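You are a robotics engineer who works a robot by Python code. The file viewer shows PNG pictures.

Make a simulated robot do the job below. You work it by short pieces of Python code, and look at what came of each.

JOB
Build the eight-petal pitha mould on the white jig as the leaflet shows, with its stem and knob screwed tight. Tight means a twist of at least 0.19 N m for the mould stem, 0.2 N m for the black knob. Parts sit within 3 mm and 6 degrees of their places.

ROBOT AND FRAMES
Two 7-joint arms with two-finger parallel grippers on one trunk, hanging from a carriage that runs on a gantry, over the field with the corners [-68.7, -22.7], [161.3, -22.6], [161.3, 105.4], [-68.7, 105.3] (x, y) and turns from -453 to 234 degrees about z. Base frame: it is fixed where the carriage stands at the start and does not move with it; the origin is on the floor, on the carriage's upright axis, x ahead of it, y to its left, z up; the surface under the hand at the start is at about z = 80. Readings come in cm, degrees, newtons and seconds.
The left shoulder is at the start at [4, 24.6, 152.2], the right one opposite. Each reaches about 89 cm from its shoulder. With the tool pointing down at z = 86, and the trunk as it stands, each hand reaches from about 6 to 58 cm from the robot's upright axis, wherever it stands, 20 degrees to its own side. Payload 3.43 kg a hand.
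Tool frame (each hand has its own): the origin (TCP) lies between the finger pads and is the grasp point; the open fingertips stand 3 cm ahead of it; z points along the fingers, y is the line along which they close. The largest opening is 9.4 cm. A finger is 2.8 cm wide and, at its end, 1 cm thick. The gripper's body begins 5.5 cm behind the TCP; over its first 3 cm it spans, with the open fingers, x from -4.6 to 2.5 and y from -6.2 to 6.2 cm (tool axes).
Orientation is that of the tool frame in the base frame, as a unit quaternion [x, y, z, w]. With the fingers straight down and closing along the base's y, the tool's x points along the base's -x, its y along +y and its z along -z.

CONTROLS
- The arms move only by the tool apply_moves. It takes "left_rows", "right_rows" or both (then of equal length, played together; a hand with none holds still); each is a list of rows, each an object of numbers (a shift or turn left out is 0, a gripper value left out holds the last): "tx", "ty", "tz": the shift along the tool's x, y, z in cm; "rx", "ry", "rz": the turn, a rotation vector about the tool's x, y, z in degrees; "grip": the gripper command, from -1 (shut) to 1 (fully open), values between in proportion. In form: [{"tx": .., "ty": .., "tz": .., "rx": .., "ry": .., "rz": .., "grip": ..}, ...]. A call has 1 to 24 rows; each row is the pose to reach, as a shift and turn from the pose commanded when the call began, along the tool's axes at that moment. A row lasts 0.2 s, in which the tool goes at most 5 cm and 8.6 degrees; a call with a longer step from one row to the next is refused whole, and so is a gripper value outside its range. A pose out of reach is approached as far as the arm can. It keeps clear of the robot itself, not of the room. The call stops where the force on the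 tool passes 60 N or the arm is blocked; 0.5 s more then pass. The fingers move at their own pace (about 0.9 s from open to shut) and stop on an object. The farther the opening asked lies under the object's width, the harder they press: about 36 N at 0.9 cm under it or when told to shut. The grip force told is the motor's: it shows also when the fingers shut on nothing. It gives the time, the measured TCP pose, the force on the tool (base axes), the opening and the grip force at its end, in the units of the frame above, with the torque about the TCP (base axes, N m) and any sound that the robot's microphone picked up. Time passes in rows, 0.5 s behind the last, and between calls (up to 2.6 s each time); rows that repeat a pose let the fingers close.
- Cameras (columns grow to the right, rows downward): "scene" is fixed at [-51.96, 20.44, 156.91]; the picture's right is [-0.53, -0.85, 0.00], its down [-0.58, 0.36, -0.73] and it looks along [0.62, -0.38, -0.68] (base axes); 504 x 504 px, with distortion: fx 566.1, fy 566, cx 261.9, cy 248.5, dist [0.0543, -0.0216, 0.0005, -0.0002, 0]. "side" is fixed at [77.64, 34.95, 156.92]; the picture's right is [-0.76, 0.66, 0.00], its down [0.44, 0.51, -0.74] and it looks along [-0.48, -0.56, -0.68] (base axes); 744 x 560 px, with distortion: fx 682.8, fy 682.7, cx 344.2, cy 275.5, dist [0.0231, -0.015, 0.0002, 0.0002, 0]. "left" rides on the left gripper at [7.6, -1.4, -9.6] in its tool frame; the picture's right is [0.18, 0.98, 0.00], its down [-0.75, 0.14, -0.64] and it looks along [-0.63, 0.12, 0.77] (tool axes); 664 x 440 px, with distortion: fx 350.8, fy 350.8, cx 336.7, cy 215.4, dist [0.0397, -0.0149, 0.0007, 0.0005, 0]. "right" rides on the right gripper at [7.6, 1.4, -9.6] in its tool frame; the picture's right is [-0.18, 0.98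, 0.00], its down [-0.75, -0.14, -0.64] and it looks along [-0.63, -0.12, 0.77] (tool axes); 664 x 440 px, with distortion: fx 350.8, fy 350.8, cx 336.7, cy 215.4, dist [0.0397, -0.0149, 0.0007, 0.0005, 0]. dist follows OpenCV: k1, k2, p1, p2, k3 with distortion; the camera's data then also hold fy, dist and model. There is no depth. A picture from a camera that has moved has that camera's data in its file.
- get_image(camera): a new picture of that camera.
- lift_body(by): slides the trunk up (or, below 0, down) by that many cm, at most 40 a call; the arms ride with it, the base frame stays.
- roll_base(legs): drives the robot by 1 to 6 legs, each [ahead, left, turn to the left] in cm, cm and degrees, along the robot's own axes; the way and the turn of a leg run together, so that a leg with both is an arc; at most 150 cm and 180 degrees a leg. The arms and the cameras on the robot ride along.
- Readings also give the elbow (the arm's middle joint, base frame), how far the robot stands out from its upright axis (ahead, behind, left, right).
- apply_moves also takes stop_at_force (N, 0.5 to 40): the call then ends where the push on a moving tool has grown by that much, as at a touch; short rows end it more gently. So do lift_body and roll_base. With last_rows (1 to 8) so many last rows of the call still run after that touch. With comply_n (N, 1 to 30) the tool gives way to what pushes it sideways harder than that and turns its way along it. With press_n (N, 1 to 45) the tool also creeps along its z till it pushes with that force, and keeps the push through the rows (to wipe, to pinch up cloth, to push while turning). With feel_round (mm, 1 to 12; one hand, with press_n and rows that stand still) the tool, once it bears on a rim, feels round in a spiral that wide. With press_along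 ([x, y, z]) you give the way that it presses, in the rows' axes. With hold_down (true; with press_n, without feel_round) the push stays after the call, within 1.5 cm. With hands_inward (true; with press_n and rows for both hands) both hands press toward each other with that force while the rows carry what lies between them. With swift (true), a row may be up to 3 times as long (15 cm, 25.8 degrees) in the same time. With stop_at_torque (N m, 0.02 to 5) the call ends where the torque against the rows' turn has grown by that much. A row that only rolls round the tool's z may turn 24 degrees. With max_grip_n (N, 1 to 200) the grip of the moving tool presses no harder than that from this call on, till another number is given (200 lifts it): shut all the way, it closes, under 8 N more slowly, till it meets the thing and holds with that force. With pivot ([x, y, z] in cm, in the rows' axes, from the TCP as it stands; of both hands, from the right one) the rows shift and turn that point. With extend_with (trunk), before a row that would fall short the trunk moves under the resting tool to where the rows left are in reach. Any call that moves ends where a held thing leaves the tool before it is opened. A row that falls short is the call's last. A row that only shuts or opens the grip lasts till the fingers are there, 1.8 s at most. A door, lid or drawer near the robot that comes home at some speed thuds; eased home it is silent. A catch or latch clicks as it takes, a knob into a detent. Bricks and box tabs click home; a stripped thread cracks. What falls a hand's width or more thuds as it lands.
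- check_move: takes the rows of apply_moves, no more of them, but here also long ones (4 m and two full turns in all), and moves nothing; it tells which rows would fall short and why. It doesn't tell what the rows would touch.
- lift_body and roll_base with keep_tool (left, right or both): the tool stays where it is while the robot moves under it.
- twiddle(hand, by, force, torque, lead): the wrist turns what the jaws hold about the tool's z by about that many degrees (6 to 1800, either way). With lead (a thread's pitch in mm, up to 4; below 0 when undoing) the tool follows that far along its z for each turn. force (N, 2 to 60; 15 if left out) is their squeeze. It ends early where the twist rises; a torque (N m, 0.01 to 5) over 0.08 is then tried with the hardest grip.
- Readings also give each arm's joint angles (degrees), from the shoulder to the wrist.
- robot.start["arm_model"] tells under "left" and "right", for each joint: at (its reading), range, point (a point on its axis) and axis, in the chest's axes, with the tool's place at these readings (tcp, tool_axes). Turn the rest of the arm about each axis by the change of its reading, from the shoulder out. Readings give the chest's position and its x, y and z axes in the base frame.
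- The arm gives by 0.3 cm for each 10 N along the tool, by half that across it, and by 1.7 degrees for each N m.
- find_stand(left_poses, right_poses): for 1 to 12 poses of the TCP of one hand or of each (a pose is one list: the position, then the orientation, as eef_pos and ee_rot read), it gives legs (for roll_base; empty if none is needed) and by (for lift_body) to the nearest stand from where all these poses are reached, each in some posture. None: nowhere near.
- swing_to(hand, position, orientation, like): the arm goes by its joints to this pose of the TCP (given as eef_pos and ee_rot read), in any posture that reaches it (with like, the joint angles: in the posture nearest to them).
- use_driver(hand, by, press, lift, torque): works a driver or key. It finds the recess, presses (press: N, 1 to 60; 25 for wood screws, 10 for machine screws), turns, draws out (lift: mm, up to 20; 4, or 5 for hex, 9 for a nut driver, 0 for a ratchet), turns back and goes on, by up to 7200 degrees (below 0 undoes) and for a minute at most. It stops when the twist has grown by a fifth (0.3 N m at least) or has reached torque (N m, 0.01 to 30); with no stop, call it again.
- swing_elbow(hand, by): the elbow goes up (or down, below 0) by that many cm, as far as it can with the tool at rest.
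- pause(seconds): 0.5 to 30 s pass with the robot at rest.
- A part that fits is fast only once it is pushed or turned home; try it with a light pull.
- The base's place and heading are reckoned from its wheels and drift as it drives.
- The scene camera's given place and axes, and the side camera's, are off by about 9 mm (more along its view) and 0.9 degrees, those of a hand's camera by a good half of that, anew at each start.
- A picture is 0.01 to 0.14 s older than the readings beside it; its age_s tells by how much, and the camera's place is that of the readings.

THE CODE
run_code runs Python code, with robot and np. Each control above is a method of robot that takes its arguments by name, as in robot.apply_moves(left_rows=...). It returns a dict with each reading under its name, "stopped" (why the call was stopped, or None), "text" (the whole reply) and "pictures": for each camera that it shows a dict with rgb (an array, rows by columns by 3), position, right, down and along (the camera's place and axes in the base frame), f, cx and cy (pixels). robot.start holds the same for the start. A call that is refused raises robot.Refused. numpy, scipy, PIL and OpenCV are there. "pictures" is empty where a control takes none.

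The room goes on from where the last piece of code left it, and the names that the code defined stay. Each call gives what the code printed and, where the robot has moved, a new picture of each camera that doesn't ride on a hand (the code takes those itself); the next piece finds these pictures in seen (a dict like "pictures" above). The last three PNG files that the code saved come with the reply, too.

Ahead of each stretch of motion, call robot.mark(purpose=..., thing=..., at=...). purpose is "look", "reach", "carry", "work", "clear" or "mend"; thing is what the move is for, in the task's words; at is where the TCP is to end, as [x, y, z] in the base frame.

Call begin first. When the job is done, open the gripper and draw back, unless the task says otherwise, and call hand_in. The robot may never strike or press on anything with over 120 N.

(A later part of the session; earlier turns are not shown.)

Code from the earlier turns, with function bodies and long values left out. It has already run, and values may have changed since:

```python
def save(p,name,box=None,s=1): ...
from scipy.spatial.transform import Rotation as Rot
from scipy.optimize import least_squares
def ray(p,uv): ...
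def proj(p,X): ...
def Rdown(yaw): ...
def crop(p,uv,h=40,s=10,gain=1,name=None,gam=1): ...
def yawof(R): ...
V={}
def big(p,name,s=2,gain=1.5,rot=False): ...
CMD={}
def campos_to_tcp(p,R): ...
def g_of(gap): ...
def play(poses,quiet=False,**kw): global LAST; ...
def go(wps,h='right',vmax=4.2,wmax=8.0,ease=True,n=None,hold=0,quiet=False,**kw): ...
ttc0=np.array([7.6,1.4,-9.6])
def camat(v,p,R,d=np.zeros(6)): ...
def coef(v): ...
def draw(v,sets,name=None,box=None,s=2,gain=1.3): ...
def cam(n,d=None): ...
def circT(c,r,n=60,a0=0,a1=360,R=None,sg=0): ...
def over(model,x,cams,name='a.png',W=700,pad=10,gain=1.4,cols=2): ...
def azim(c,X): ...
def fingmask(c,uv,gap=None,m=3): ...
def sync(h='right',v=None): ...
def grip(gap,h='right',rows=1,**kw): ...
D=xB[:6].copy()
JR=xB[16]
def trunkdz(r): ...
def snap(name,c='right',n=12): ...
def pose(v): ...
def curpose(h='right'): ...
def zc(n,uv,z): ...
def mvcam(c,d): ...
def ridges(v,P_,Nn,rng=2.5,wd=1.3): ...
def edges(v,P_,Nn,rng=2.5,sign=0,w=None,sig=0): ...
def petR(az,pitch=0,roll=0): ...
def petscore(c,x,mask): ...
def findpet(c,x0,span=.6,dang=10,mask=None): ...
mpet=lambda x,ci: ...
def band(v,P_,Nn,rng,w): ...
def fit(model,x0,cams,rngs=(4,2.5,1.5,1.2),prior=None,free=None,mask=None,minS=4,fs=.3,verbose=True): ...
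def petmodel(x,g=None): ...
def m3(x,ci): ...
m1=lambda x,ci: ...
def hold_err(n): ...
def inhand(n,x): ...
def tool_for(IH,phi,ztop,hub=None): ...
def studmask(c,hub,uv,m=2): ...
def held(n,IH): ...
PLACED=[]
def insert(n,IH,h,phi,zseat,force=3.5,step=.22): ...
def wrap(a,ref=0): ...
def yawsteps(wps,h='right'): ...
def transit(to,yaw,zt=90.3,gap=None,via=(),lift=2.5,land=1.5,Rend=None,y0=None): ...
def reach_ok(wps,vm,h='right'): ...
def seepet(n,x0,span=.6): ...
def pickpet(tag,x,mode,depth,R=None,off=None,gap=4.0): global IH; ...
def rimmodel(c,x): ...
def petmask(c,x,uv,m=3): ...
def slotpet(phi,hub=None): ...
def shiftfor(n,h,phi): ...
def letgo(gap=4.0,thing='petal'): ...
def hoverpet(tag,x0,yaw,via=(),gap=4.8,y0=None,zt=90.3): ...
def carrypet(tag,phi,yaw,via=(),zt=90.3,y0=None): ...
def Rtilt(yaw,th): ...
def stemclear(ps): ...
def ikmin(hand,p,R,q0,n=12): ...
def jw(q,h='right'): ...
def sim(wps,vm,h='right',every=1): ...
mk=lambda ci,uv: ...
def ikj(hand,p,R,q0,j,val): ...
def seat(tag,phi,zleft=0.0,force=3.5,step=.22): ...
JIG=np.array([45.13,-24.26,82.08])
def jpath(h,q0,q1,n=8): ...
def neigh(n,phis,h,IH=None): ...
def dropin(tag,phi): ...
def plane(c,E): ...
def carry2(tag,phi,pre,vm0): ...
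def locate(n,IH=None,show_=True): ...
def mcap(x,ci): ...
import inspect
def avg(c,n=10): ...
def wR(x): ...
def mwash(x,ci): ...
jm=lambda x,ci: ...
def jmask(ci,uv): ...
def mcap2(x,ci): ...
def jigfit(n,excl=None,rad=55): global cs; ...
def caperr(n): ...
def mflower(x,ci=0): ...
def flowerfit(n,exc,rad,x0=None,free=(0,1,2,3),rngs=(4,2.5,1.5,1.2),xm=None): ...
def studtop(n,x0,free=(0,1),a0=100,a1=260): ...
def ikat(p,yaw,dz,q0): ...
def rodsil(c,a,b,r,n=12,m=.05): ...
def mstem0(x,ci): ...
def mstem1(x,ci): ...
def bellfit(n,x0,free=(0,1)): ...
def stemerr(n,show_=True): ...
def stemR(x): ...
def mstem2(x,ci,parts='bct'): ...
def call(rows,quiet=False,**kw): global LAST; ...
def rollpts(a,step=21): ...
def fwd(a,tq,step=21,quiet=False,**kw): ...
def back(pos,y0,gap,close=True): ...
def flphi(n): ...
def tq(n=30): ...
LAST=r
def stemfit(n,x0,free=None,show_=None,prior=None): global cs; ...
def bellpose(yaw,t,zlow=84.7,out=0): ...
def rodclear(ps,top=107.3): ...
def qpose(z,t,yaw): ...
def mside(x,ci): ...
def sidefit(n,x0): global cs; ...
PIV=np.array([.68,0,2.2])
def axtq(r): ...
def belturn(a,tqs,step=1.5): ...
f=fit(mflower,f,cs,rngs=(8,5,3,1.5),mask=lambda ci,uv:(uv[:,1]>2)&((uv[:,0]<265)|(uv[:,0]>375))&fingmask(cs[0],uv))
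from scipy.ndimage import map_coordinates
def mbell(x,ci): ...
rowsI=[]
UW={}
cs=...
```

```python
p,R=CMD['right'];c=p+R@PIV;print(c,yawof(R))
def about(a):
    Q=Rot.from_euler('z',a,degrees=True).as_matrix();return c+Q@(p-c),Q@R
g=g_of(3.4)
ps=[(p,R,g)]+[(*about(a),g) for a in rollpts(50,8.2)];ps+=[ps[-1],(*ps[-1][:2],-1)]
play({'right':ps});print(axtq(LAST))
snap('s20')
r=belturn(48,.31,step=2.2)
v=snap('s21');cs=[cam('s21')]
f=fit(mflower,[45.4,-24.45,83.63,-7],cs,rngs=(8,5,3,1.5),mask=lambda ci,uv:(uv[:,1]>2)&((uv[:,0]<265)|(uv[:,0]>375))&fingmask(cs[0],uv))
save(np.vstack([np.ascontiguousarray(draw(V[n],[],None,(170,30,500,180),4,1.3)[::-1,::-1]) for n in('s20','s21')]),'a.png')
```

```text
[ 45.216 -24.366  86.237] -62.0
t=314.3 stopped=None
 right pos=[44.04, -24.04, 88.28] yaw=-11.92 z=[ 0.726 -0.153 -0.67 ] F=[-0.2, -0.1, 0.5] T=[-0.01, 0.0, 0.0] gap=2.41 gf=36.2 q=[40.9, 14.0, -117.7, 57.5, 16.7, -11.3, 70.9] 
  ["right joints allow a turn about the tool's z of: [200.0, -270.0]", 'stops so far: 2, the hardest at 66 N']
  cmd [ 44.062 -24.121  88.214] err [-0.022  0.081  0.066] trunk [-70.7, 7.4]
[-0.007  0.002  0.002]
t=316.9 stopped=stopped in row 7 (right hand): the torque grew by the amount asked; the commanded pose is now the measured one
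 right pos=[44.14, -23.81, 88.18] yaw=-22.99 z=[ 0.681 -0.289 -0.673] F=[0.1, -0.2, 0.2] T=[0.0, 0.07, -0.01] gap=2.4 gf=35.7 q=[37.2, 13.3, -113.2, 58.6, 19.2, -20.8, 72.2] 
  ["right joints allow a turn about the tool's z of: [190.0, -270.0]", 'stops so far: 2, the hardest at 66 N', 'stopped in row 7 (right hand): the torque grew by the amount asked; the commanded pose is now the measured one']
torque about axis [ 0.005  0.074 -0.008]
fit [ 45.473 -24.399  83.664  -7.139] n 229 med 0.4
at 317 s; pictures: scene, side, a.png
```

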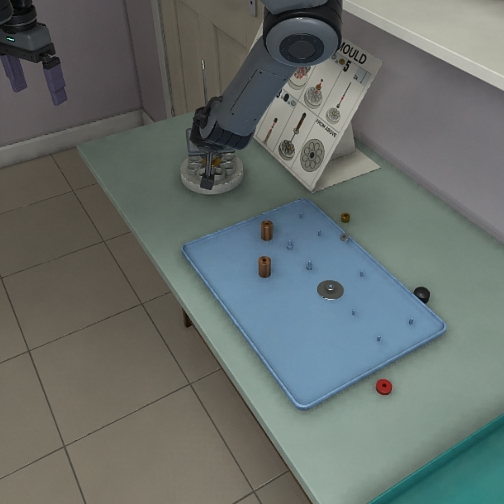

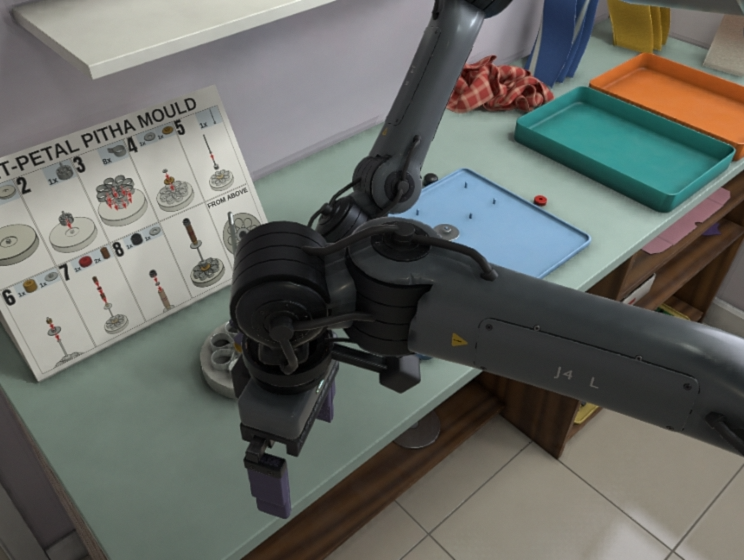

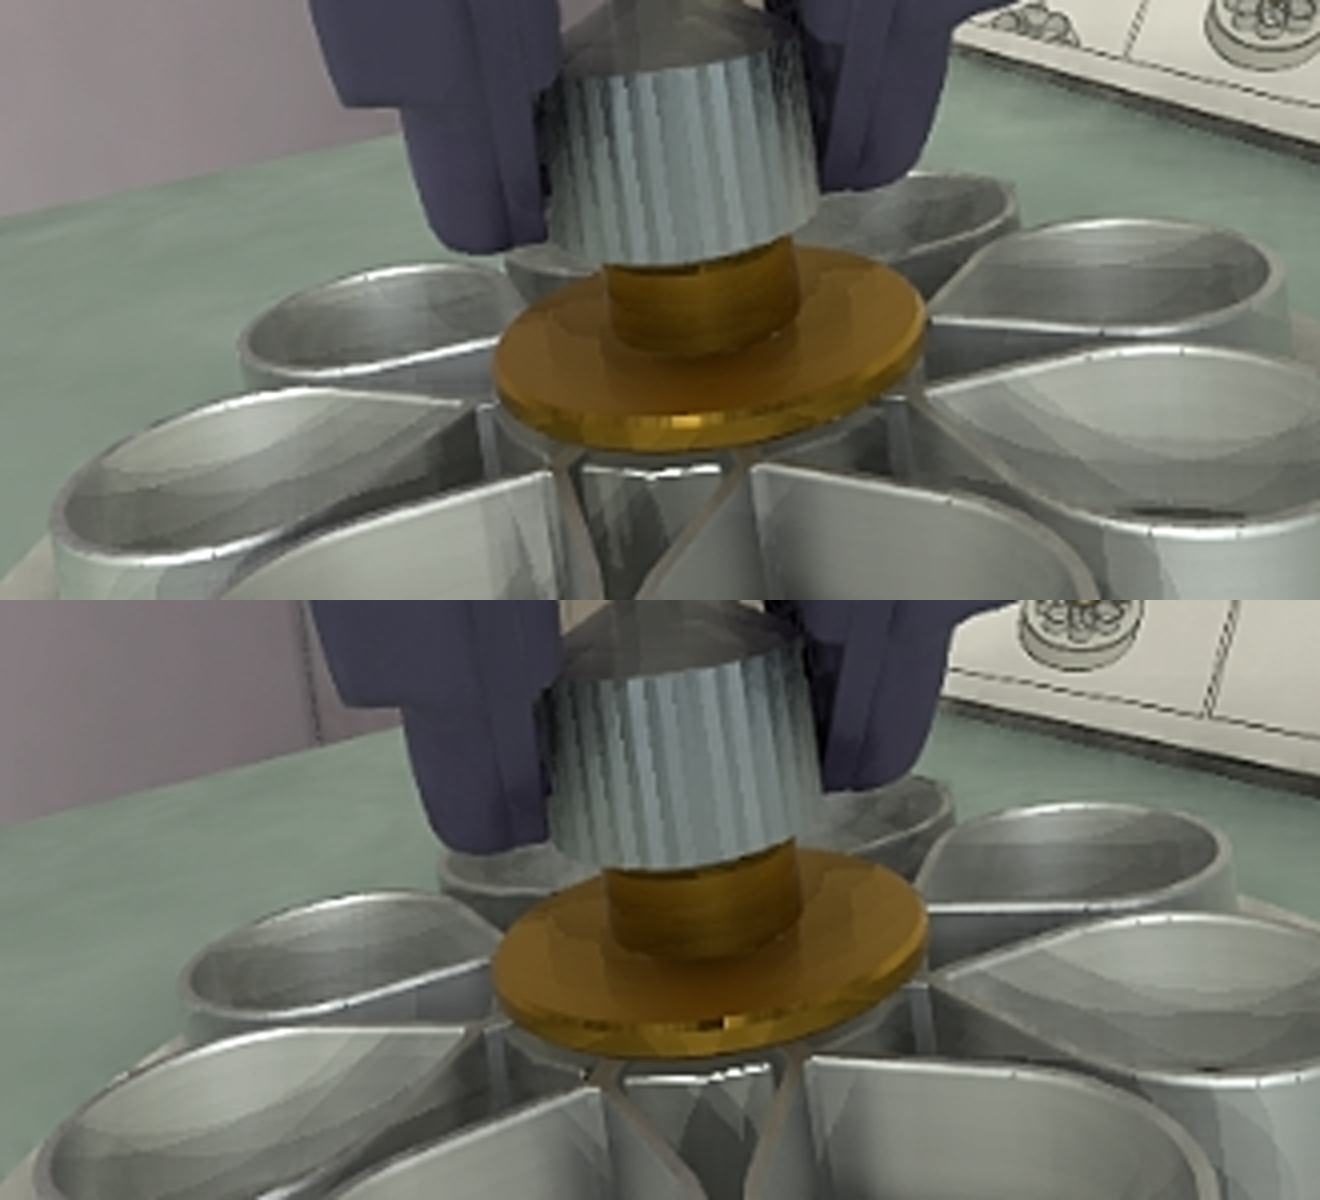

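```python
p,R=CMD['right'];u=Rdown(yawof(R))[:,0]
GUARD=np.array([2.02,-25.74,81.4])
w1=p+u*3.2+[0,0,1.8];w2=p+u*9+[0,0,5]
robot.mark(purpose='clear',thing='mould stem',at=[float(a) for a in w2])
grip(3.8,quiet=True)
go([(w1,R,None),(w2,Rtilt(-30,-36),None)],vmax=[2,3.5])
v=snap('s22');big(v,'a.png')
q1,e=ikat((2.02,-25.74,87),-120,0,[-10,0,20,85,-15,-80,55]);print(q1,e)
jpath('right',LAST['right_joint angles'],q1,10)
```

```text
t=319.2 stopped=None
 right pos=[35.74, -20.43, 93.35] yaw=-29.68 z=[ 0.513 -0.29  -0.808] F=[-0.5, -0.4, 0.2] T=[0.03, -0.01, 0.02] gap=3.86 gf=0.1 q=[39.9, 29.3, -110.6, 89.5, 10.2, -41.9, 73.8] 
  ["right joints allow a turn about the tool's z of: [190.0, -280.0]", 'stops so far: 2, the hardest at 66 N']
  cmd [ 35.855 -20.295  93.18 ] err [-0.115 -0.135  0.17 ] trunk [-70.8, 7.3]
[-20.  -1.  23.  87. -17. -67.  53.] 0.0
[ 35.8 -20.3  93.3] [ 0.51 -0.29 -0.81] -30 [ -0. -25. 131.]
[ 41.1 -20.4  96.2] [ 0.54 -0.31 -0.78] -35 [  0. -23. 129.]
[ 44.6 -21.8  99. ] [ 0.54 -0.33 -0.77] -42 [  1. -20. 127.]
[ 46.2 -24.2 101. ] [ 0.53 -0.35 -0.78] -49 [  1. -18. 125.]
[ 45.6 -27.4 102. ] [ 0.49 -0.36 -0.79] -58 [  1. -15. 124.]
[ 42.9 -30.6 101.6] [ 0.43 -0.36 -0.83] -68 [  1. -12. 123.]
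[ 38.1 -33.4  99.9] [ 0.35 -0.34 -0.87] -79 [  1.  -9. 122.]
[ 31.2 -34.8  97. ] [ 0.27 -0.3  -0.92] -90 [  0.  -5. 122.]
[ 22.6 -34.4  93.5] [ 0.18 -0.23 -0.96] -100 [ -1.  -2. 122.]
[ 12.7 -31.5  90. ] [ 0.08 -0.13 -0.99] -110 [ -2.   2. 122.]
[  2.  -26.1  87.3] [-0. -0. -1.] -120 [ -2.   6. 123.]
at 319 s; pictures: scene, side, a.png
```

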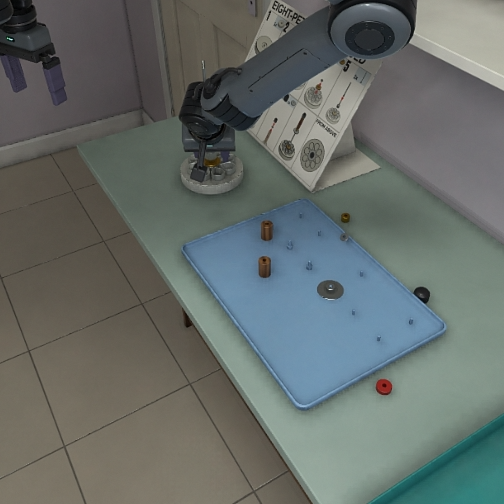

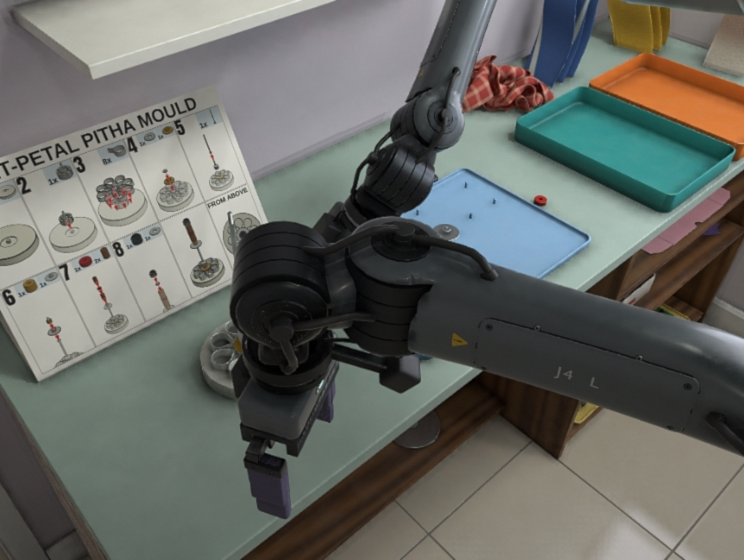

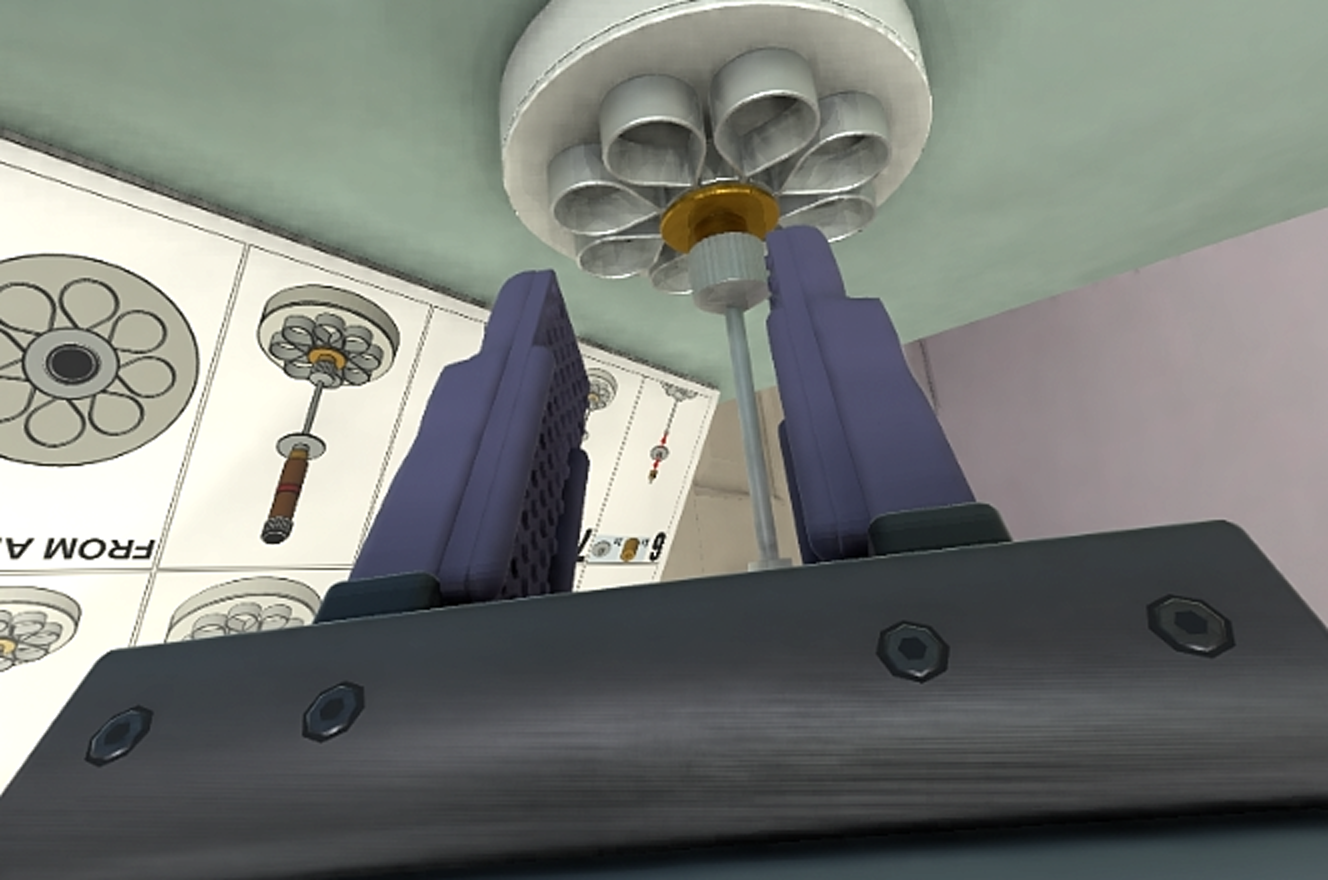

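```python
for yw in(-70,-110):
    wps=[((24,-21.5,93),Rtilt(-30+(yw+30)*.3,-20),3.2),((8,-24.5,90.5),yw+8,None),((2.6,-25.6,88),yw,None),((2.02,-25.74,85.3),yw,None)];vm=[4.2,4.2,3.2,2]
    print(yw,reach_ok(wps,vm));sim(wps,vm,every=3)
```

```text
12 every row is in reach
-70 True
[ 34.5 -20.4  93.2] [  40.   31. -110.   91.    8.  -43.   75.] elbow [ -1. -25. 131.] j5 [ 19. -17. 113.]
[ 22.9 -21.7  92.8] [  36.   44. -100.   99.  -16.  -47.   93.] elbow [ -8. -25. 134.] j5 [ 13. -21. 116.]
[ 11.2 -23.9  91. ] [ 33.  53. -92.  96. -34. -36. 111.] elbow [-13. -25. 136.] j5 [  7. -26. 116.]
[  2.5 -25.6  87.6] [ 28.  57. -91.  87. -31. -26. 115.] elbow [-16. -23. 137.] j5 [  0. -28. 114.]
15 every row is in reach
-110 True
[ 34.8 -20.4  93.2] [  39.   30. -110.   91.    9.  -44.   76.] elbow [ -1. -25. 131.] j5 [ 19. -17. 113.]
[ 25.3 -21.4  93. ] [ 32.  40. -96.  98. -10. -53.  95.] elbow [ -7. -24. 132.] j5 [ 15. -19. 115.]
[ 17.6 -22.7  92. ] [ 24.  47. -82.  99. -28. -50. 119.] elbow [-12. -22. 132.] j5 [ 11. -22. 116.]
[ 10.3 -24.1  90.9] [ 18.  52. -72.  95. -40. -41. 140.] elbow [-15. -21. 134.] j5 [  6. -26. 116.]
[  2.5 -25.6  87.7] [ 13.  56. -69.  87. -35. -30. 146.] elbow [-18. -20. 135.] j5 [ -1. -28. 113.]
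at 319 s; pictures: scene, side
```

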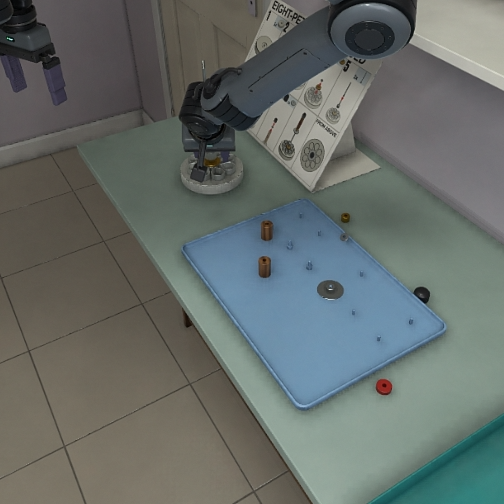

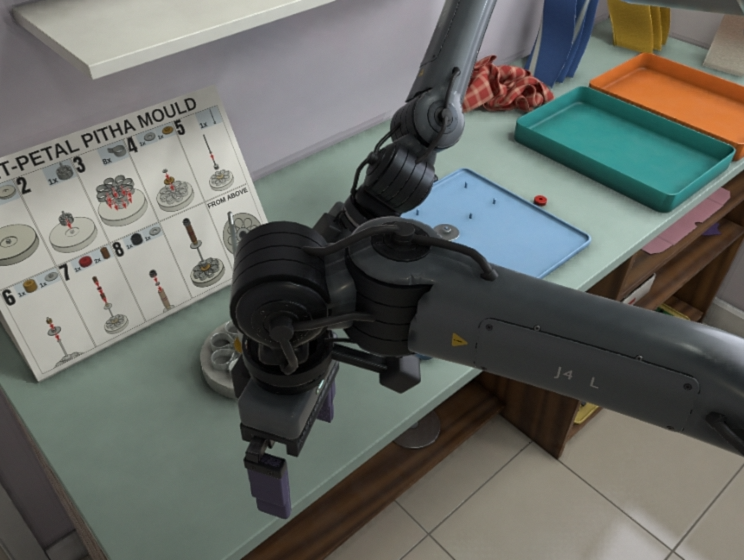

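```python
yw=-70
wps=[((24,-21.5,93),Rtilt(-30+(yw+30)*.3,-20),3.0),((8,-24.5,90.5),yw+6,None),((2.6,-25.6,88),yw,None),((2.02,-25.74,85.5),yw,None)];vm=[4.2,4.2,3.2,2]
ok=reach_ok(wps+[((2,-25.7,84),yw,None),((3,-25.7,90),yw,None),((36,-24.6,112),-50,None),((45.1,-24.3,112),-45,None),((45.1,-24.3,103),-45,None)],vm+[4]*5)
if ok:
    robot.mark(purpose='reach',thing='guard disc',at=[2.02,-25.74,84.05])
    go(wps,vmax=vm)
    v=snap('g0');big(v,'a.png')
```

```text
28 every row is in reach
t=322.0 stopped=None
 right pos=[2.08, -25.86, 85.5] yaw=-69.48 z=[ 0.002  0.003 -1.   ] F=[0.1, 0.9, 0.5] T=[-0.03, -0.01, 0.0] gap=2.95 gf=0.1 q=[27.7, 54.5, -92.4, 82.2, -28.5, -24.0, 113.0] 
  ["right joints allow a turn about the tool's z of: [200.0, -310.0]", 'stops so far: 2, the hardest at 66 N']
  cmd [  2.02 -25.74  85.5 ] err [ 0.06 -0.12  0.  ] trunk [-70.8, 7.3]
at 322 s; pictures: scene, side, a.png
```

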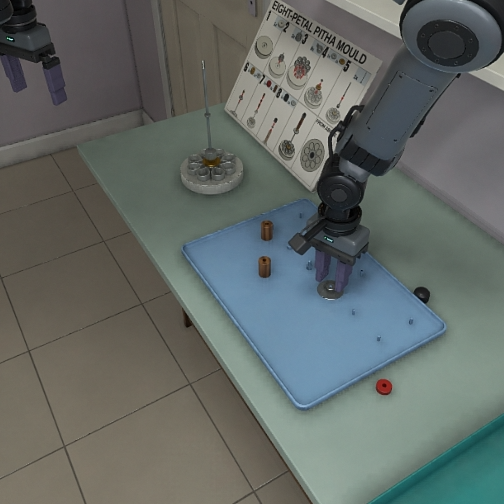

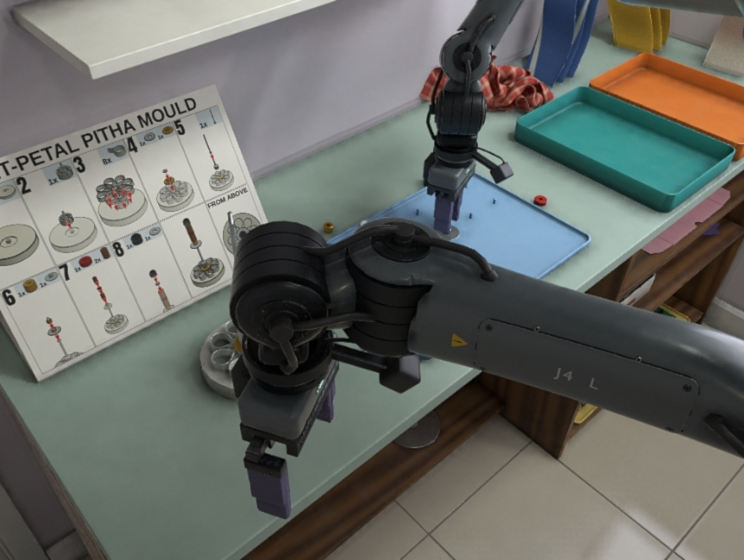

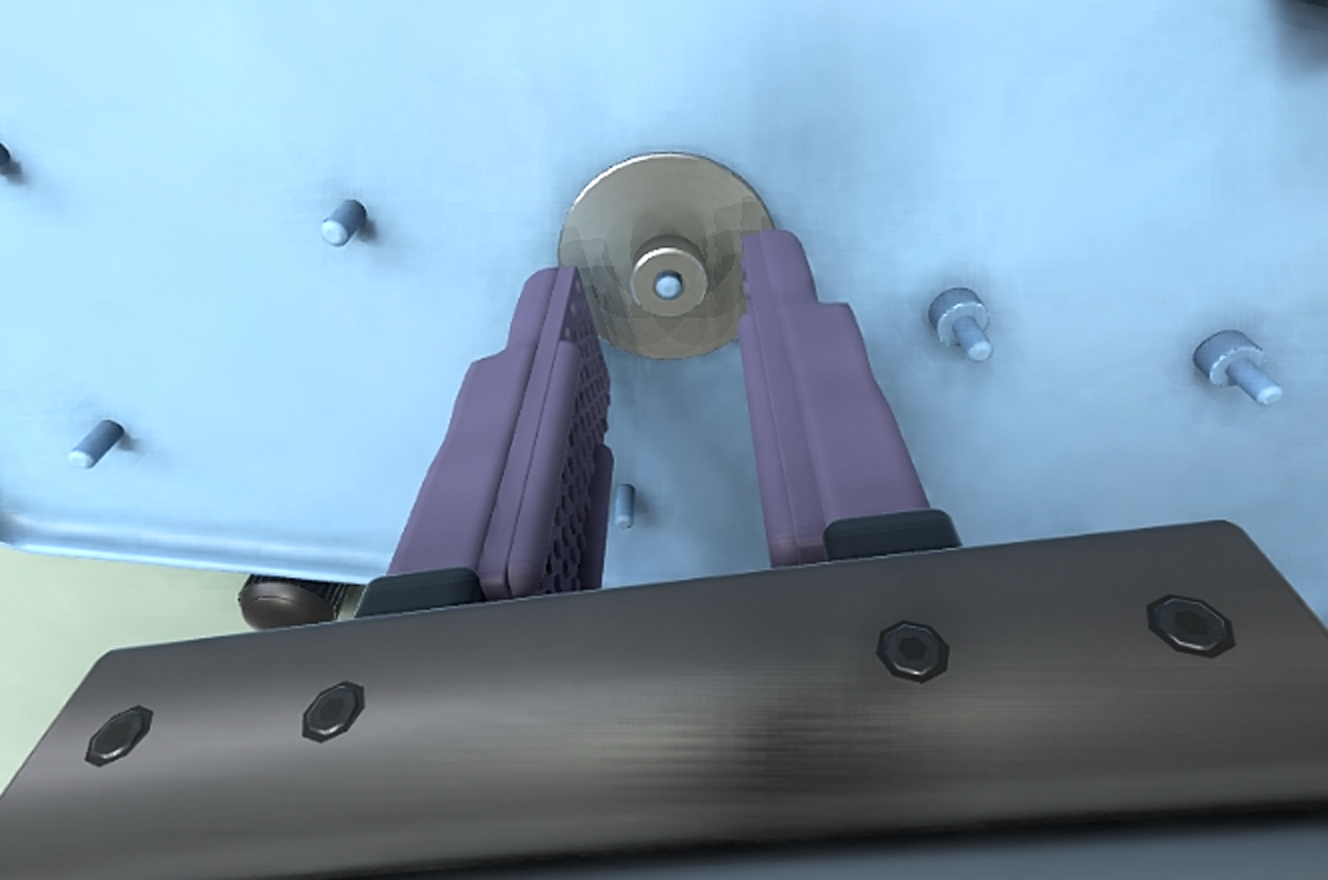

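```python
cs=[cam('g0')];p,R=pose(V['g0']);print(p,R[:,2])
x=fit(mcap2,[2.02,-25.74,80.6,2.4,81.4,.78,.33,.15],cs,rngs=(5,3,2,1.2),free=[0,1,3,4,5,6,7],mask=lambda ci,uv:fingmask(cs[ci],uv),minS=2.5);xg=x.copy()
cs=[cam('g0'),cam('c0')]
x2=fit(mcap2,x,cs,rngs=(5,3,2,1.2),free=[0,1,2,3,4,5,6,7],mask=lambda ci,uv:fingmask(cs[ci],uv),minS=2.5)
over(mcap2,x2,cs,'a.png');
```

```text
[  2.007 -25.747  85.591] [ 0.002  0.003 -1.   ]
fit [  1.957 -25.685  80.6     2.397  81.435   0.791   0.225  -0.112] n 96 med 0.204
fit [  1.965 -25.735  80.499   2.399  81.313   0.792   0.305   0.078] n 221 med 0.158
at 322 s; pictures: a.png
```

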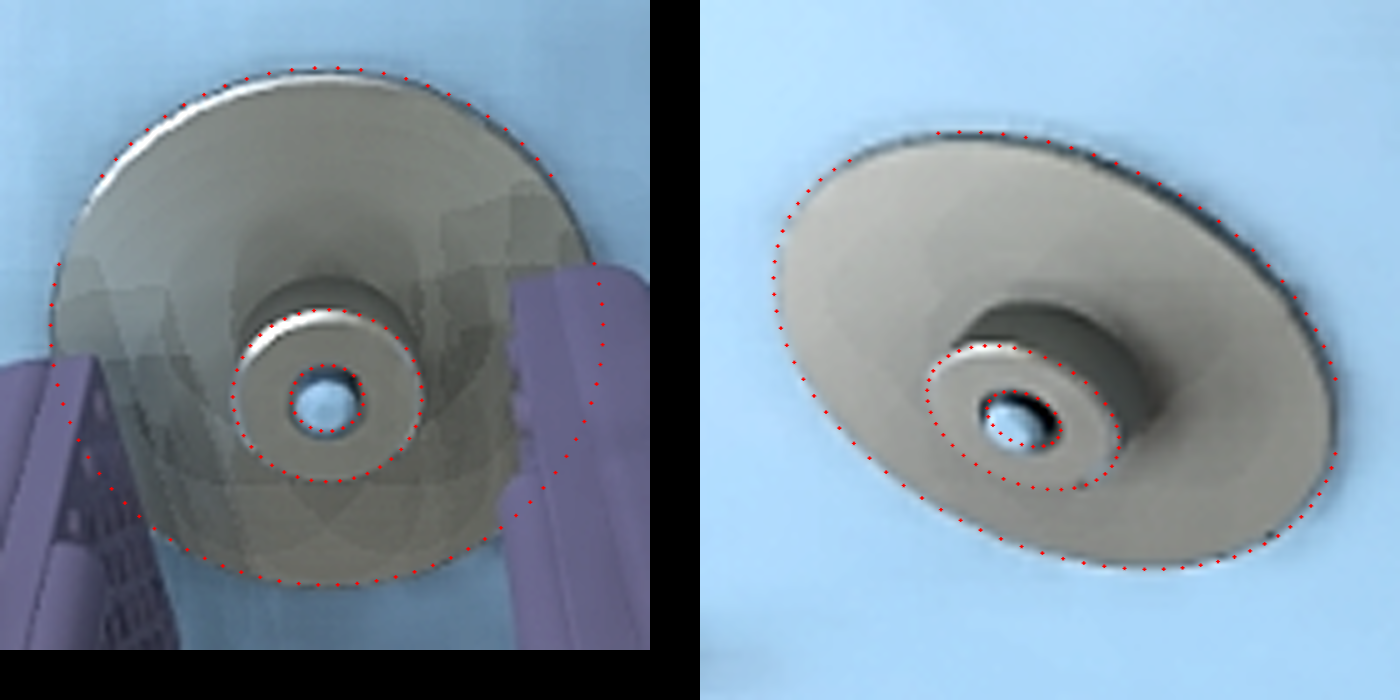

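```python
sync('right','g0');CMD['right'][1]=Rdown(-70)
go([((1.96,-25.72,84.0),None,2.6)],vmax=.5,stop_at_force=4)
if not LAST['stopped']:
    grip(0,max_grip_n=22)
v=snap('g1');crop(v,(334,150),80,5,1.4,'a.png');print(pose(v))
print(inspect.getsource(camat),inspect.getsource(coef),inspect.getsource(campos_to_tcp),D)
```

```text
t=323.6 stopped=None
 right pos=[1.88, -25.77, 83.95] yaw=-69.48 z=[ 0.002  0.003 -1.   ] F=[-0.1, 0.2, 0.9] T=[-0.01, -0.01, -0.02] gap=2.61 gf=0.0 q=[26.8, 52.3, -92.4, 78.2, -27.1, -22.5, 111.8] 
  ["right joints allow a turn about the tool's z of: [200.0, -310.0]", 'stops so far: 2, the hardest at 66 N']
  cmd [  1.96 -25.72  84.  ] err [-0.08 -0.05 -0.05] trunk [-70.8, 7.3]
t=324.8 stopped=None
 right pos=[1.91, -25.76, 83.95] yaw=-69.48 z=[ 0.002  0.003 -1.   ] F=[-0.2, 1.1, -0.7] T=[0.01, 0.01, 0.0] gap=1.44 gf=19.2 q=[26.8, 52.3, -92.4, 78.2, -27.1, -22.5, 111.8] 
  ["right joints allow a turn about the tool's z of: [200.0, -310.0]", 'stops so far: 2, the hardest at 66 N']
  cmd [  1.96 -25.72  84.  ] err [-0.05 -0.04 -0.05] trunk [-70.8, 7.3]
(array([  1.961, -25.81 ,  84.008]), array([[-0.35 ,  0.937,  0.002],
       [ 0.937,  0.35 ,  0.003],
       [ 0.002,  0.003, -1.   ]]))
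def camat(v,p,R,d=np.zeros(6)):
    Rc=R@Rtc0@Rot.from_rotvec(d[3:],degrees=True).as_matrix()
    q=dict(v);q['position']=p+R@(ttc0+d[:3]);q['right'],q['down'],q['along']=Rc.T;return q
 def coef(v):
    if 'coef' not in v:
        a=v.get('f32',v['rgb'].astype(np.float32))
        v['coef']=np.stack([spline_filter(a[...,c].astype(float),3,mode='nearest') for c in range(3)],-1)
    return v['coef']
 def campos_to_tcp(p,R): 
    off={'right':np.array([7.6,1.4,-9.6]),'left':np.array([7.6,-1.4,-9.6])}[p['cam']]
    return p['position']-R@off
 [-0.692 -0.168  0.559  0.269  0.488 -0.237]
at 325 s; pictures: scene, side, a.png
```

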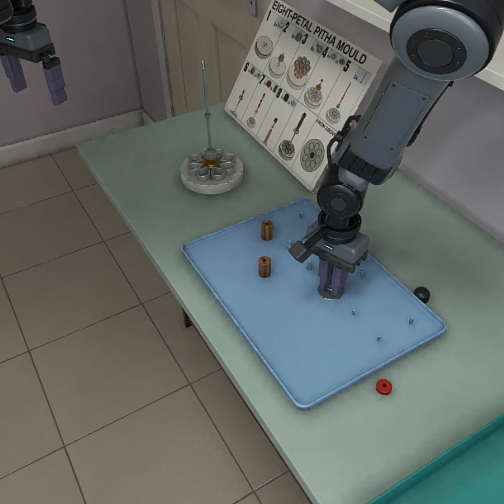

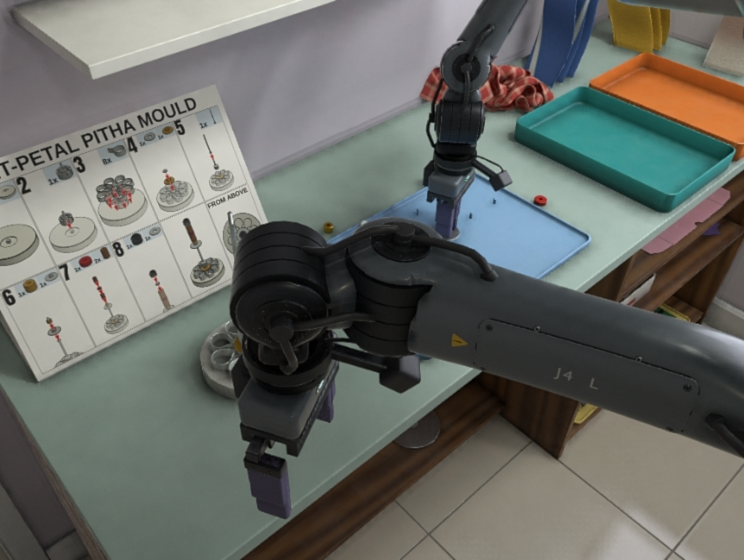

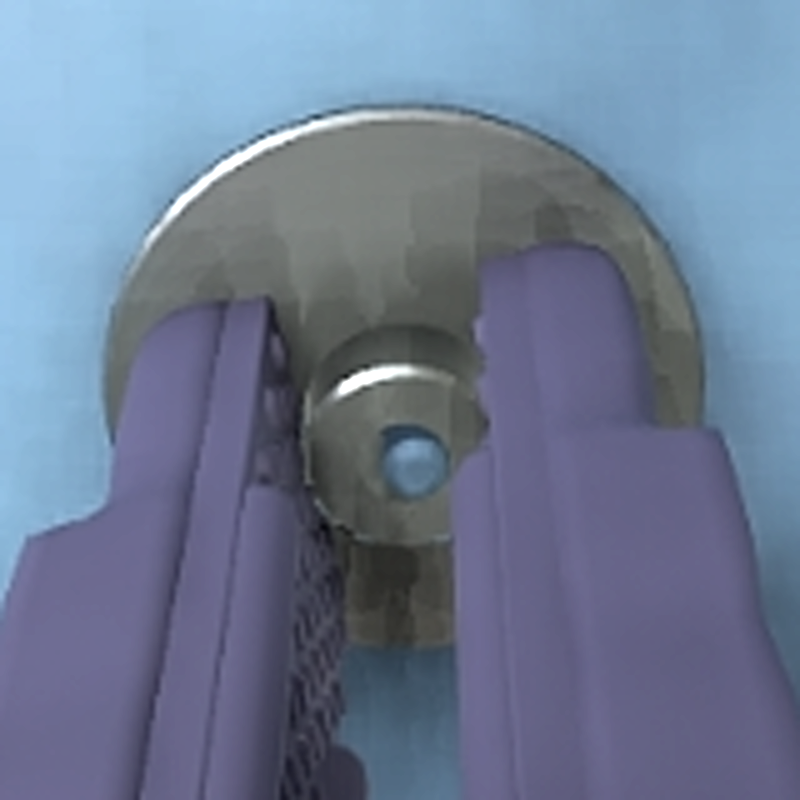

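```python
names=['r7','r8','r10','p1c','p1f','p2c','p2f','p3c','p3f','p6c','p6f','p4c','p4f','p7c','p7f','p8c','p8f','p5c','p5f','c3','c4','c6','w1e','w1g','s3','s4','s5','s6','s7','s8','s9','s10','s11','s12','s13','s14','s15','s17','s18','s19','s21','s22']
OB={}
for n in names:
    c=cam(n);cs=[c];p,R=pose(V[n]);tilted=R[2,2]>-.95
    ex=proj(c,p+R@[0,0,3.6]);late=n[0] in 'scw'
    def mk(ci,uv):
        ok=fingmask(c,uv)&(uv[:,1]>3)
        if late:
            ok&=(np.linalg.norm(uv-ex,axis=1)>45)|(n[0]=='s')
            if n[0]=='s':
                for z in np.linspace(84,104,30): ok&=np.linalg.norm(uv-proj(c,[45.1,-24.3,z]),axis=1)>(16 if not tilted else 45)
        else:
            ok&=np.linalg.norm(uv-ex,axis=1)>55
            for ph in PLACED: ok&=petmask(c,slotpet(ph),uv,2)
        if tilted:
            for ph in PLACED: ok&=petmask(c,slotpet(ph-2,np.array([45.4,-24.4,83.65])),uv,2)
        return ok
    try:
        j=fit(lambda x,ci:rimmodel(c,x),np.r_[JIG+([.3,-.1,.1] if tilted else 0),2.3],cs,rngs=(8,4,2,1.2),free=[0,1,2],mask=mk,verbose=False)
    except Exception as e: print(n,e);continue
    E,N,ok=fit.obs[0];X=np.vstack([k[0] for k in rimmodel(c,j)]);res=((proj(c,X)-E)*N).sum(1);ok=ok&(np.abs(res)<.6)
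    top=np.abs(X[:,2]-j[2])<1e-6
    OB[n]=dict(E=E[ok],N=N[ok],U=((X-j[:3])[:,:2]/JR)[ok],top=top[ok],p=p,R=R)
    print(n,round(yawof(R)),p[2].round(),j[:3].round(2),ok.sum(),np.median(np.abs(res[ok])).round(2),end=' | ')
```

```text
r7 -72 88.0 [ 45.1  -24.34  82.1 ] 86 0.13 | r8 -72 86.0 [ 45.09 -24.35  82.03] 110 0.15 | r10 -72 86.0 [ 45.07 -24.34  82.17] 113 0.16 | p1c -4 88.0 [ 45.19 -24.27  82.07] 71 0.14 | p1f -4 86.0 [ 45.15 -24.23  82.02] 74 0.14 | p2c -4 87.0 [ 45.27 -24.21  82.08] 128 0.11 | p2f -5 86.0 [ 45.28 -24.28  82.2 ] 127 0.11 | p3c -94 87.0 [ 45.05 -24.35  82.12] 71 0.12 | p3f -94 86.0 [ 45.03 -24.3   82.1 ] 79 0.15 | p6c 86 88.0 [ 45.09 -24.24  82.07] 103 0.13 | p6f 86 86.0 [ 45.07 -24.24  82.07] 88 0.14 | p4c -139 88.0 [ 44.99 -24.24  82.13] 72 0.13 | p4f -139 87.0 [ 44.98 -24.28  82.11] 69 0.1 | p7c -106 88.0 [ 44.97 -24.31  82.06] 132 0.14 | p7f -106 87.0 [ 45.04 -24.35  82.13] 130 0.11 | p8c -49 88.0 [ 45.14 -24.36  82.03] 71 0.16 | p8f -49 87.0 [ 45.14 -24.34  82.04] 68 0.13 | p5c -90 88.0 [ 45.09 -24.38  82.1 ] 157 0.13 | p5f -90 87.0 [ 45.08 -24.37  82.08] 127 0.12 | c3 -120 90.0 [ 45.   -24.33  82.06] 141 0.1 | c4 -120 90.0 [ 44.99 -24.31  82.09] 128 0.13 | c6 -120 87.0 [ 45.01 -24.3   82.18] 126 0.16 | w1e -120 90.0 [ 44.99 -24.32  82.2 ] 137 0.12 | w1g -120 88.0 [ 44.97 -24.34  82.16] 125 0.11 | s3 -45 106.0 [ 45.29 -24.37  81.98] 146 0.14 | s4 -45 105.0 [ 45.25 -24.39  82.  ] 143 0.12 | s5 -45 105.0 [ 45.26 -24.43  81.93] 147 0.14 | s6 180 104.0 [ 44.87 -24.18  81.98] 146 0.1 | s7 -160 104.0 [ 44.87 -24.25  81.98] 141 0.11 | s8 -25 104.0 [ 45.34 -24.32  81.97] 152 0.14 | s9 -165 104.0 [ 44.92 -24.23  82.  ] 147 0.1 | s10 8 104.0 [ 45.28 -24.21  82.02] 148 0.14 | s11 -6 104.0 [ 45.27 -24.29  81.91] 150 0.15 | s12 -30 104.0 [ 45.3  -24.34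  81.93] 148 0.12 | s13 -110 104.0 [ 45.01 -24.33  82.  ] 155 0.14 | s14 -15 90.0 [ 45.44 -24.32  82.27] 48 0.14 | s15 -15 88.0 [ 45.45 -24.35  82.28] 46 0.09 | s17 -34 88.0 [ 45.42 -24.44  82.31] 54 0.09 | s18 -49 88.0 [ 45.26 -24.51  82.27] 54 0.1 | s19 -61 88.0 [ 45.24 -24.49  82.34] 50 0.13 | s21 -23 88.0 [ 45.4  -24.37  82.32] 59 0.14 | s22 -30 93.0 [ 45.42 -24.47  82.27] 93 0.08 |
at 325 s; pictures: none, as the robot has not moved
```

```python
from scipy.sparse import lil_matrix
NM=list(OB)
def bres(z):
    d=z[:6];J=z[6:9];Rj=z[9];th=z[10];o=[]
    for i,n in enumerate(NM):
        b=OB[n];e=z[11+6*i:17+6*i];c=camat(V[n],b['p']+e[:3],Rot.from_rotvec(e[3:],degrees=True).as_matrix()@b['R'],d)
        X=np.c_[J[:2]+Rj*b['U'],np.where(b['top'],J[2],J[2]-th)]
        o.append(np.r_[((proj(c,X)-b['E'])*b['N']).sum(1)/.6,e[:3]/.06,e[3:]/.08])
    return np.concatenate(o)
z0=np.r_[D,JIG,JR,2.3,np.zeros(6*len(NM))]
S=lil_matrix((len(bres(z0)),len(z0)));k=0
for i,n in enumerate(NM):
    m=len(OB[n]['E'])+6;S[k:k+m,:11]=1;S[k:k+m,11+6*i:17+6*i]=1;k+=m
s=least_squares(bres,z0,jac_sparsity=S,x_scale='jac',max_nfev=60,tr_options=dict(atol=1e-10,btol=1e-10,maxiter=2000))
Jm=s.jac.toarray();C=np.linalg.inv(Jm.T@Jm)
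print('D old',D,'\nD new',s.x[:6],'+-',np.sqrt(np.diag(C))[:6],'\njig',s.x[6:11],np.sqrt(np.diag(C))[6:11],s.cost,(bres(z0)**2).sum()/2)
print(s.x[11:].reshape(-1,6).std(0))
D2=s.x[:6].copy();JIG2=s.x[6:11].copy()
# where do the fingertips' pixels and things at the tip move to?
for z in(0,3.3,6,12,20):
    uv=proj(camat(V['g1'],np.zeros(3),np.eye(3),D),[0,0,z]);c2=camat(V['g1'],np.zeros(3),np.eye(3),D2);dd=np.linalg.norm(np.array([0,0,z])-(ttc0+D[:3]));print(z,c2['position']+ray(c2,uv)*dd)
```

```text
D old [-0.692 -0.168  0.559  0.269  0.488 -0.237] 
D new [-0.641 -0.149  0.299  0.436  0.467 -0.254] +- [0.022 0.021 0.039 0.046 0.068 0.064] 
jig [ 45.091 -24.203  82.447   6.983   2.249] [0.013 0.012 0.033 0.009 0.022] 261.92183934343547 25857.412469207993
[0.025 0.021 0.04  0.018 0.021 0.003]
0 [ 0.078  0.02  -0.24 ]
3.3 [0.088 0.02  3.06 ]
6 [0.096 0.02  5.76 ]
12 [ 0.114  0.021 11.76 ]
20 [ 0.138  0.021 19.76 ]
at 325 s; pictures: none, as the robot has not moved
```

```python
Dold=D.copy();D=D2.copy();JIG=JIG2[:3].copy();JR=float(JIG2[3]);TIP=3.05;HUB=np.array([45.11,-24.19,83.87,-7.])
def mstem3(x,ci):
    # x: base xyz, tilt2, Rb,hk,zc,Rc,tc,r,L,thread length
    c=cs[ci];R=stemR(x);P=lambda z:x[:3]+R[:,2]*z;a=azim(c,x)
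    o=[circT(P(x[6]),x[5],40,a-150,a+150,R),circT(P(0),x[5],16,a-55,a+55,R)]+rodsil(c,P(5),P(8),x[10],10)
    o+=[circT(P(x[7]),x[8],24,a-120,a+120,R),circT(P(x[7]-x[9]),x[8],16,a-55,a+55,R)]+rodsil(c,P(13),P(19.7),x[10],30)
    return o+[circT(P(x[11]-.1),.28,12,a+120,a+240,R),circT(P(x[11]-x[12]),.3,10,a-50,a+50,R)]
cs=[cam('s0'),cam('s1')]
x=np.r_[-11.15,-32.62,80.62,0,0,1.24,1.68,10.55,.63,.42,.29,22.2,1.8]
x=fit(mstem3,x,cs,rngs=(6,4,2.5,1.5,1.2),free=[0,1,5,6,7,8,9,10,11,12],mask=lambda ci,uv:fingmask(cs[ci],uv,m=-2));SX=x.copy()
ims=[]
for n,x0 in(('s0',SX[:5]),('s1',SX[:5]),('s7',[45.1,-24.2,85.45,0,0]),('s13',[45.1,-24.2,85.25,0,0])):
    cs=[cam(n)];x=fit(mstem3,np.r_[x0,SX[5:]],cs,rngs=(4,3,2,1.2),free=[0,1,2,3,4],mask=lambda ci,uv:fingmask(cs[ci],uv,m=-2),verbose=False)
    print(n,x[:5].round(3),'top',(x[:3]+stemR(x)[:,2]*x[11]).round(3))
    ims.append(draw(cs[0],[proj(cs[0],np.vstack([k[0] for k in mstem3(x,0)]))],None,(300,10,370,290),4,1.8))
save(np.hstack(ims),'a.png')
cs=[cam('g1')];p,R=pose(V['g1'])
x=fit(mcap2,[*p[:2],80.85,2.38,81.65,.785,.32,.1],cs,rngs=(5,3,2,1.2),free=[0,1,2,4],mask=lambda ci,uv:fingmask(cs[ci],uv,m=2),minS=2.5);print(R.T@(x[:3]-p),R.T@(np.r_[x[:2],x[4]]-p))
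x=fit(mcap2,[*p[:2],80.82,2.38,81.65,.785,.32,.1],cs,rngs=(5,3,2,1.2),free=[0,1,3,4],mask=lambda ci,uv:fingmask(cs[ci],uv,m=2),minS=2.5);print(R.T@(x[:3]-p),R.T@(np.r_[x[:2],x[4]]-p))
over(mcap2,x,cs,'b.png',cols=1);
```

```text
fit [-11.188 -32.642  80.62    0.      0.      1.206   1.692  10.584   0.645   0.395   0.292  22.171   1.612] n 377 med 0.199
s0 [-11.174 -32.653  80.644  -0.053   0.039] top [-11.159 -32.633 102.815]
s1 [-11.175 -32.669  80.661  -0.127  -0.042] top [-11.192 -32.62  102.833]
s7 [ 45.119 -24.252  85.43   -0.059  -0.034] top [ 45.106 -24.229 107.602]
s13 [ 45.128 -24.178  85.159  -0.029  -0.14 ] top [ 45.074 -24.167 107.331]
fit [  1.908 -25.652  80.905   2.38   81.692   0.785   0.32    0.1  ] n 63 med 0.161
[ 0.16  -0.002  3.103] [ 0.162 -0.     2.316]
fit [  1.915 -25.696  80.82    2.395  81.611   0.785   0.32    0.1  ] n 62 med 0.17
[ 0.115 -0.012  3.188] [ 0.117 -0.01   2.396]
at 325 s; pictures: a.png, b.png
```

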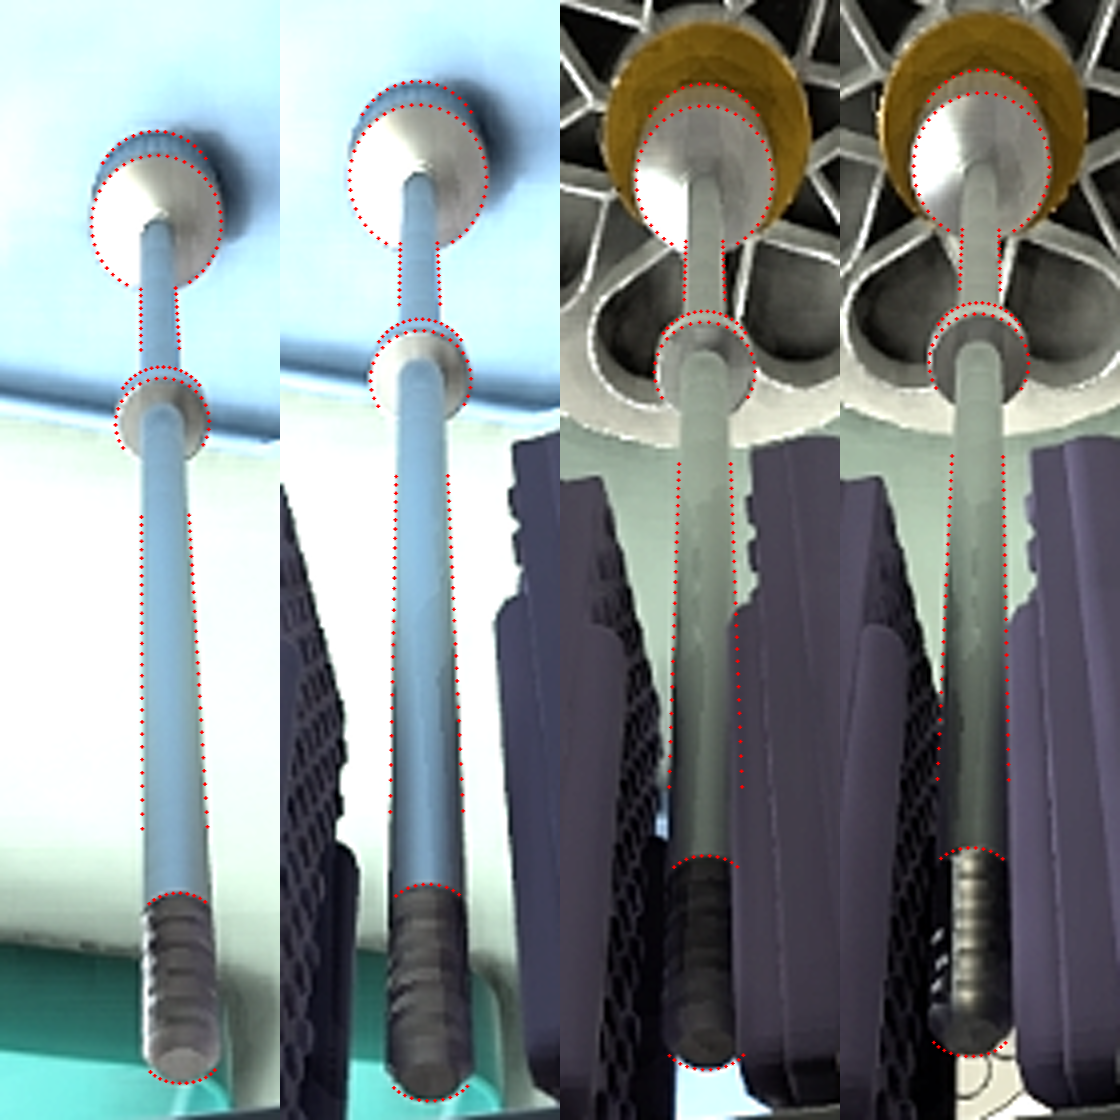

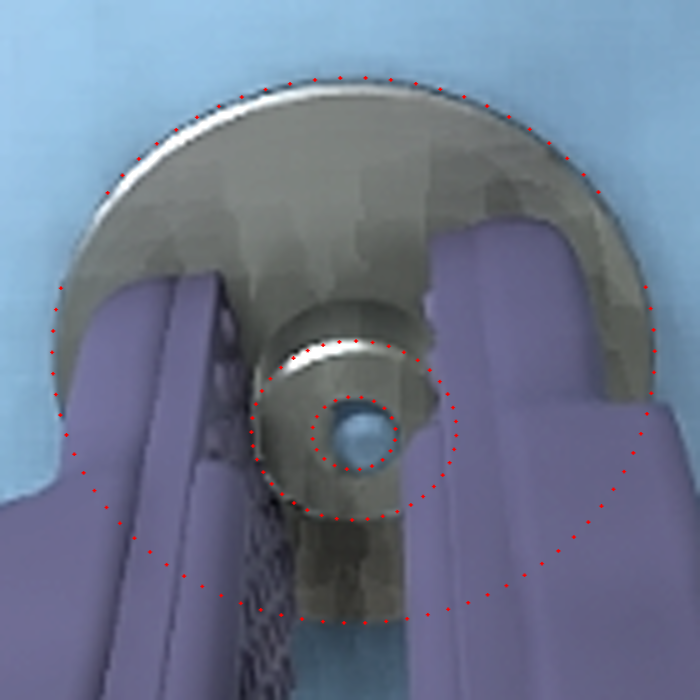

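```python
TOP=np.array([45.09,-24.19,107.32]);GT=np.array([.115,-.01,3.35])
def overtop(T,yaw,h):
    return TOP+[0,0,h]-Rdown(yaw)@T
H=overtop(GT,-45,.55);print(H)
robot.mark(purpose='carry',thing='guard disc',at=[float(H[0]),float(H[1]),102.9])
p=CMD['right'][0]
wps=[(p+[0,0,2.2],None,None),(p+[2,.1,6],-69,None),((20,-25,104),-58,None),((36,-24.4,111.6),-48,None),(H+[-3,0,.8],-45,None),(H+[-.6,0,.5],-45,None),(H,-45,None)];vm=[1.5,3,4.2,4.2,3.6,2,.9]
if reach_ok(wps,vm):
    go(wps,vmax=vm)
    v=snap('g2');big(v,'a.png')
```

```text
[ 45.178 -24.264 111.22 ]
18 every row is in reach
t=328.9 stopped=None
 right pos=[45.25, -24.08, 111.11] yaw=-45.03 z=[ 0.004  0.    -1.   ] F=[1.0, 0.0, -0.6] T=[0.02, 0.03, 0.0] gap=1.44 gf=19.5 q=[77.6, 4.5, -105.5, 79.3, -71.4, -9.4, 149.4] 
  ["right joints allow a turn about the tool's z of: [30.0, -340.0]", 'the right forearm leant on something, up to 27 N', 'stops so far: 2, the hardest at 66 N']
  cmd [ 45.178 -24.264 111.22 ] err [ 0.072  0.184 -0.11 ] trunk [-70.8, 7.3]
at 329 s; pictures: scene, side, a.png
```

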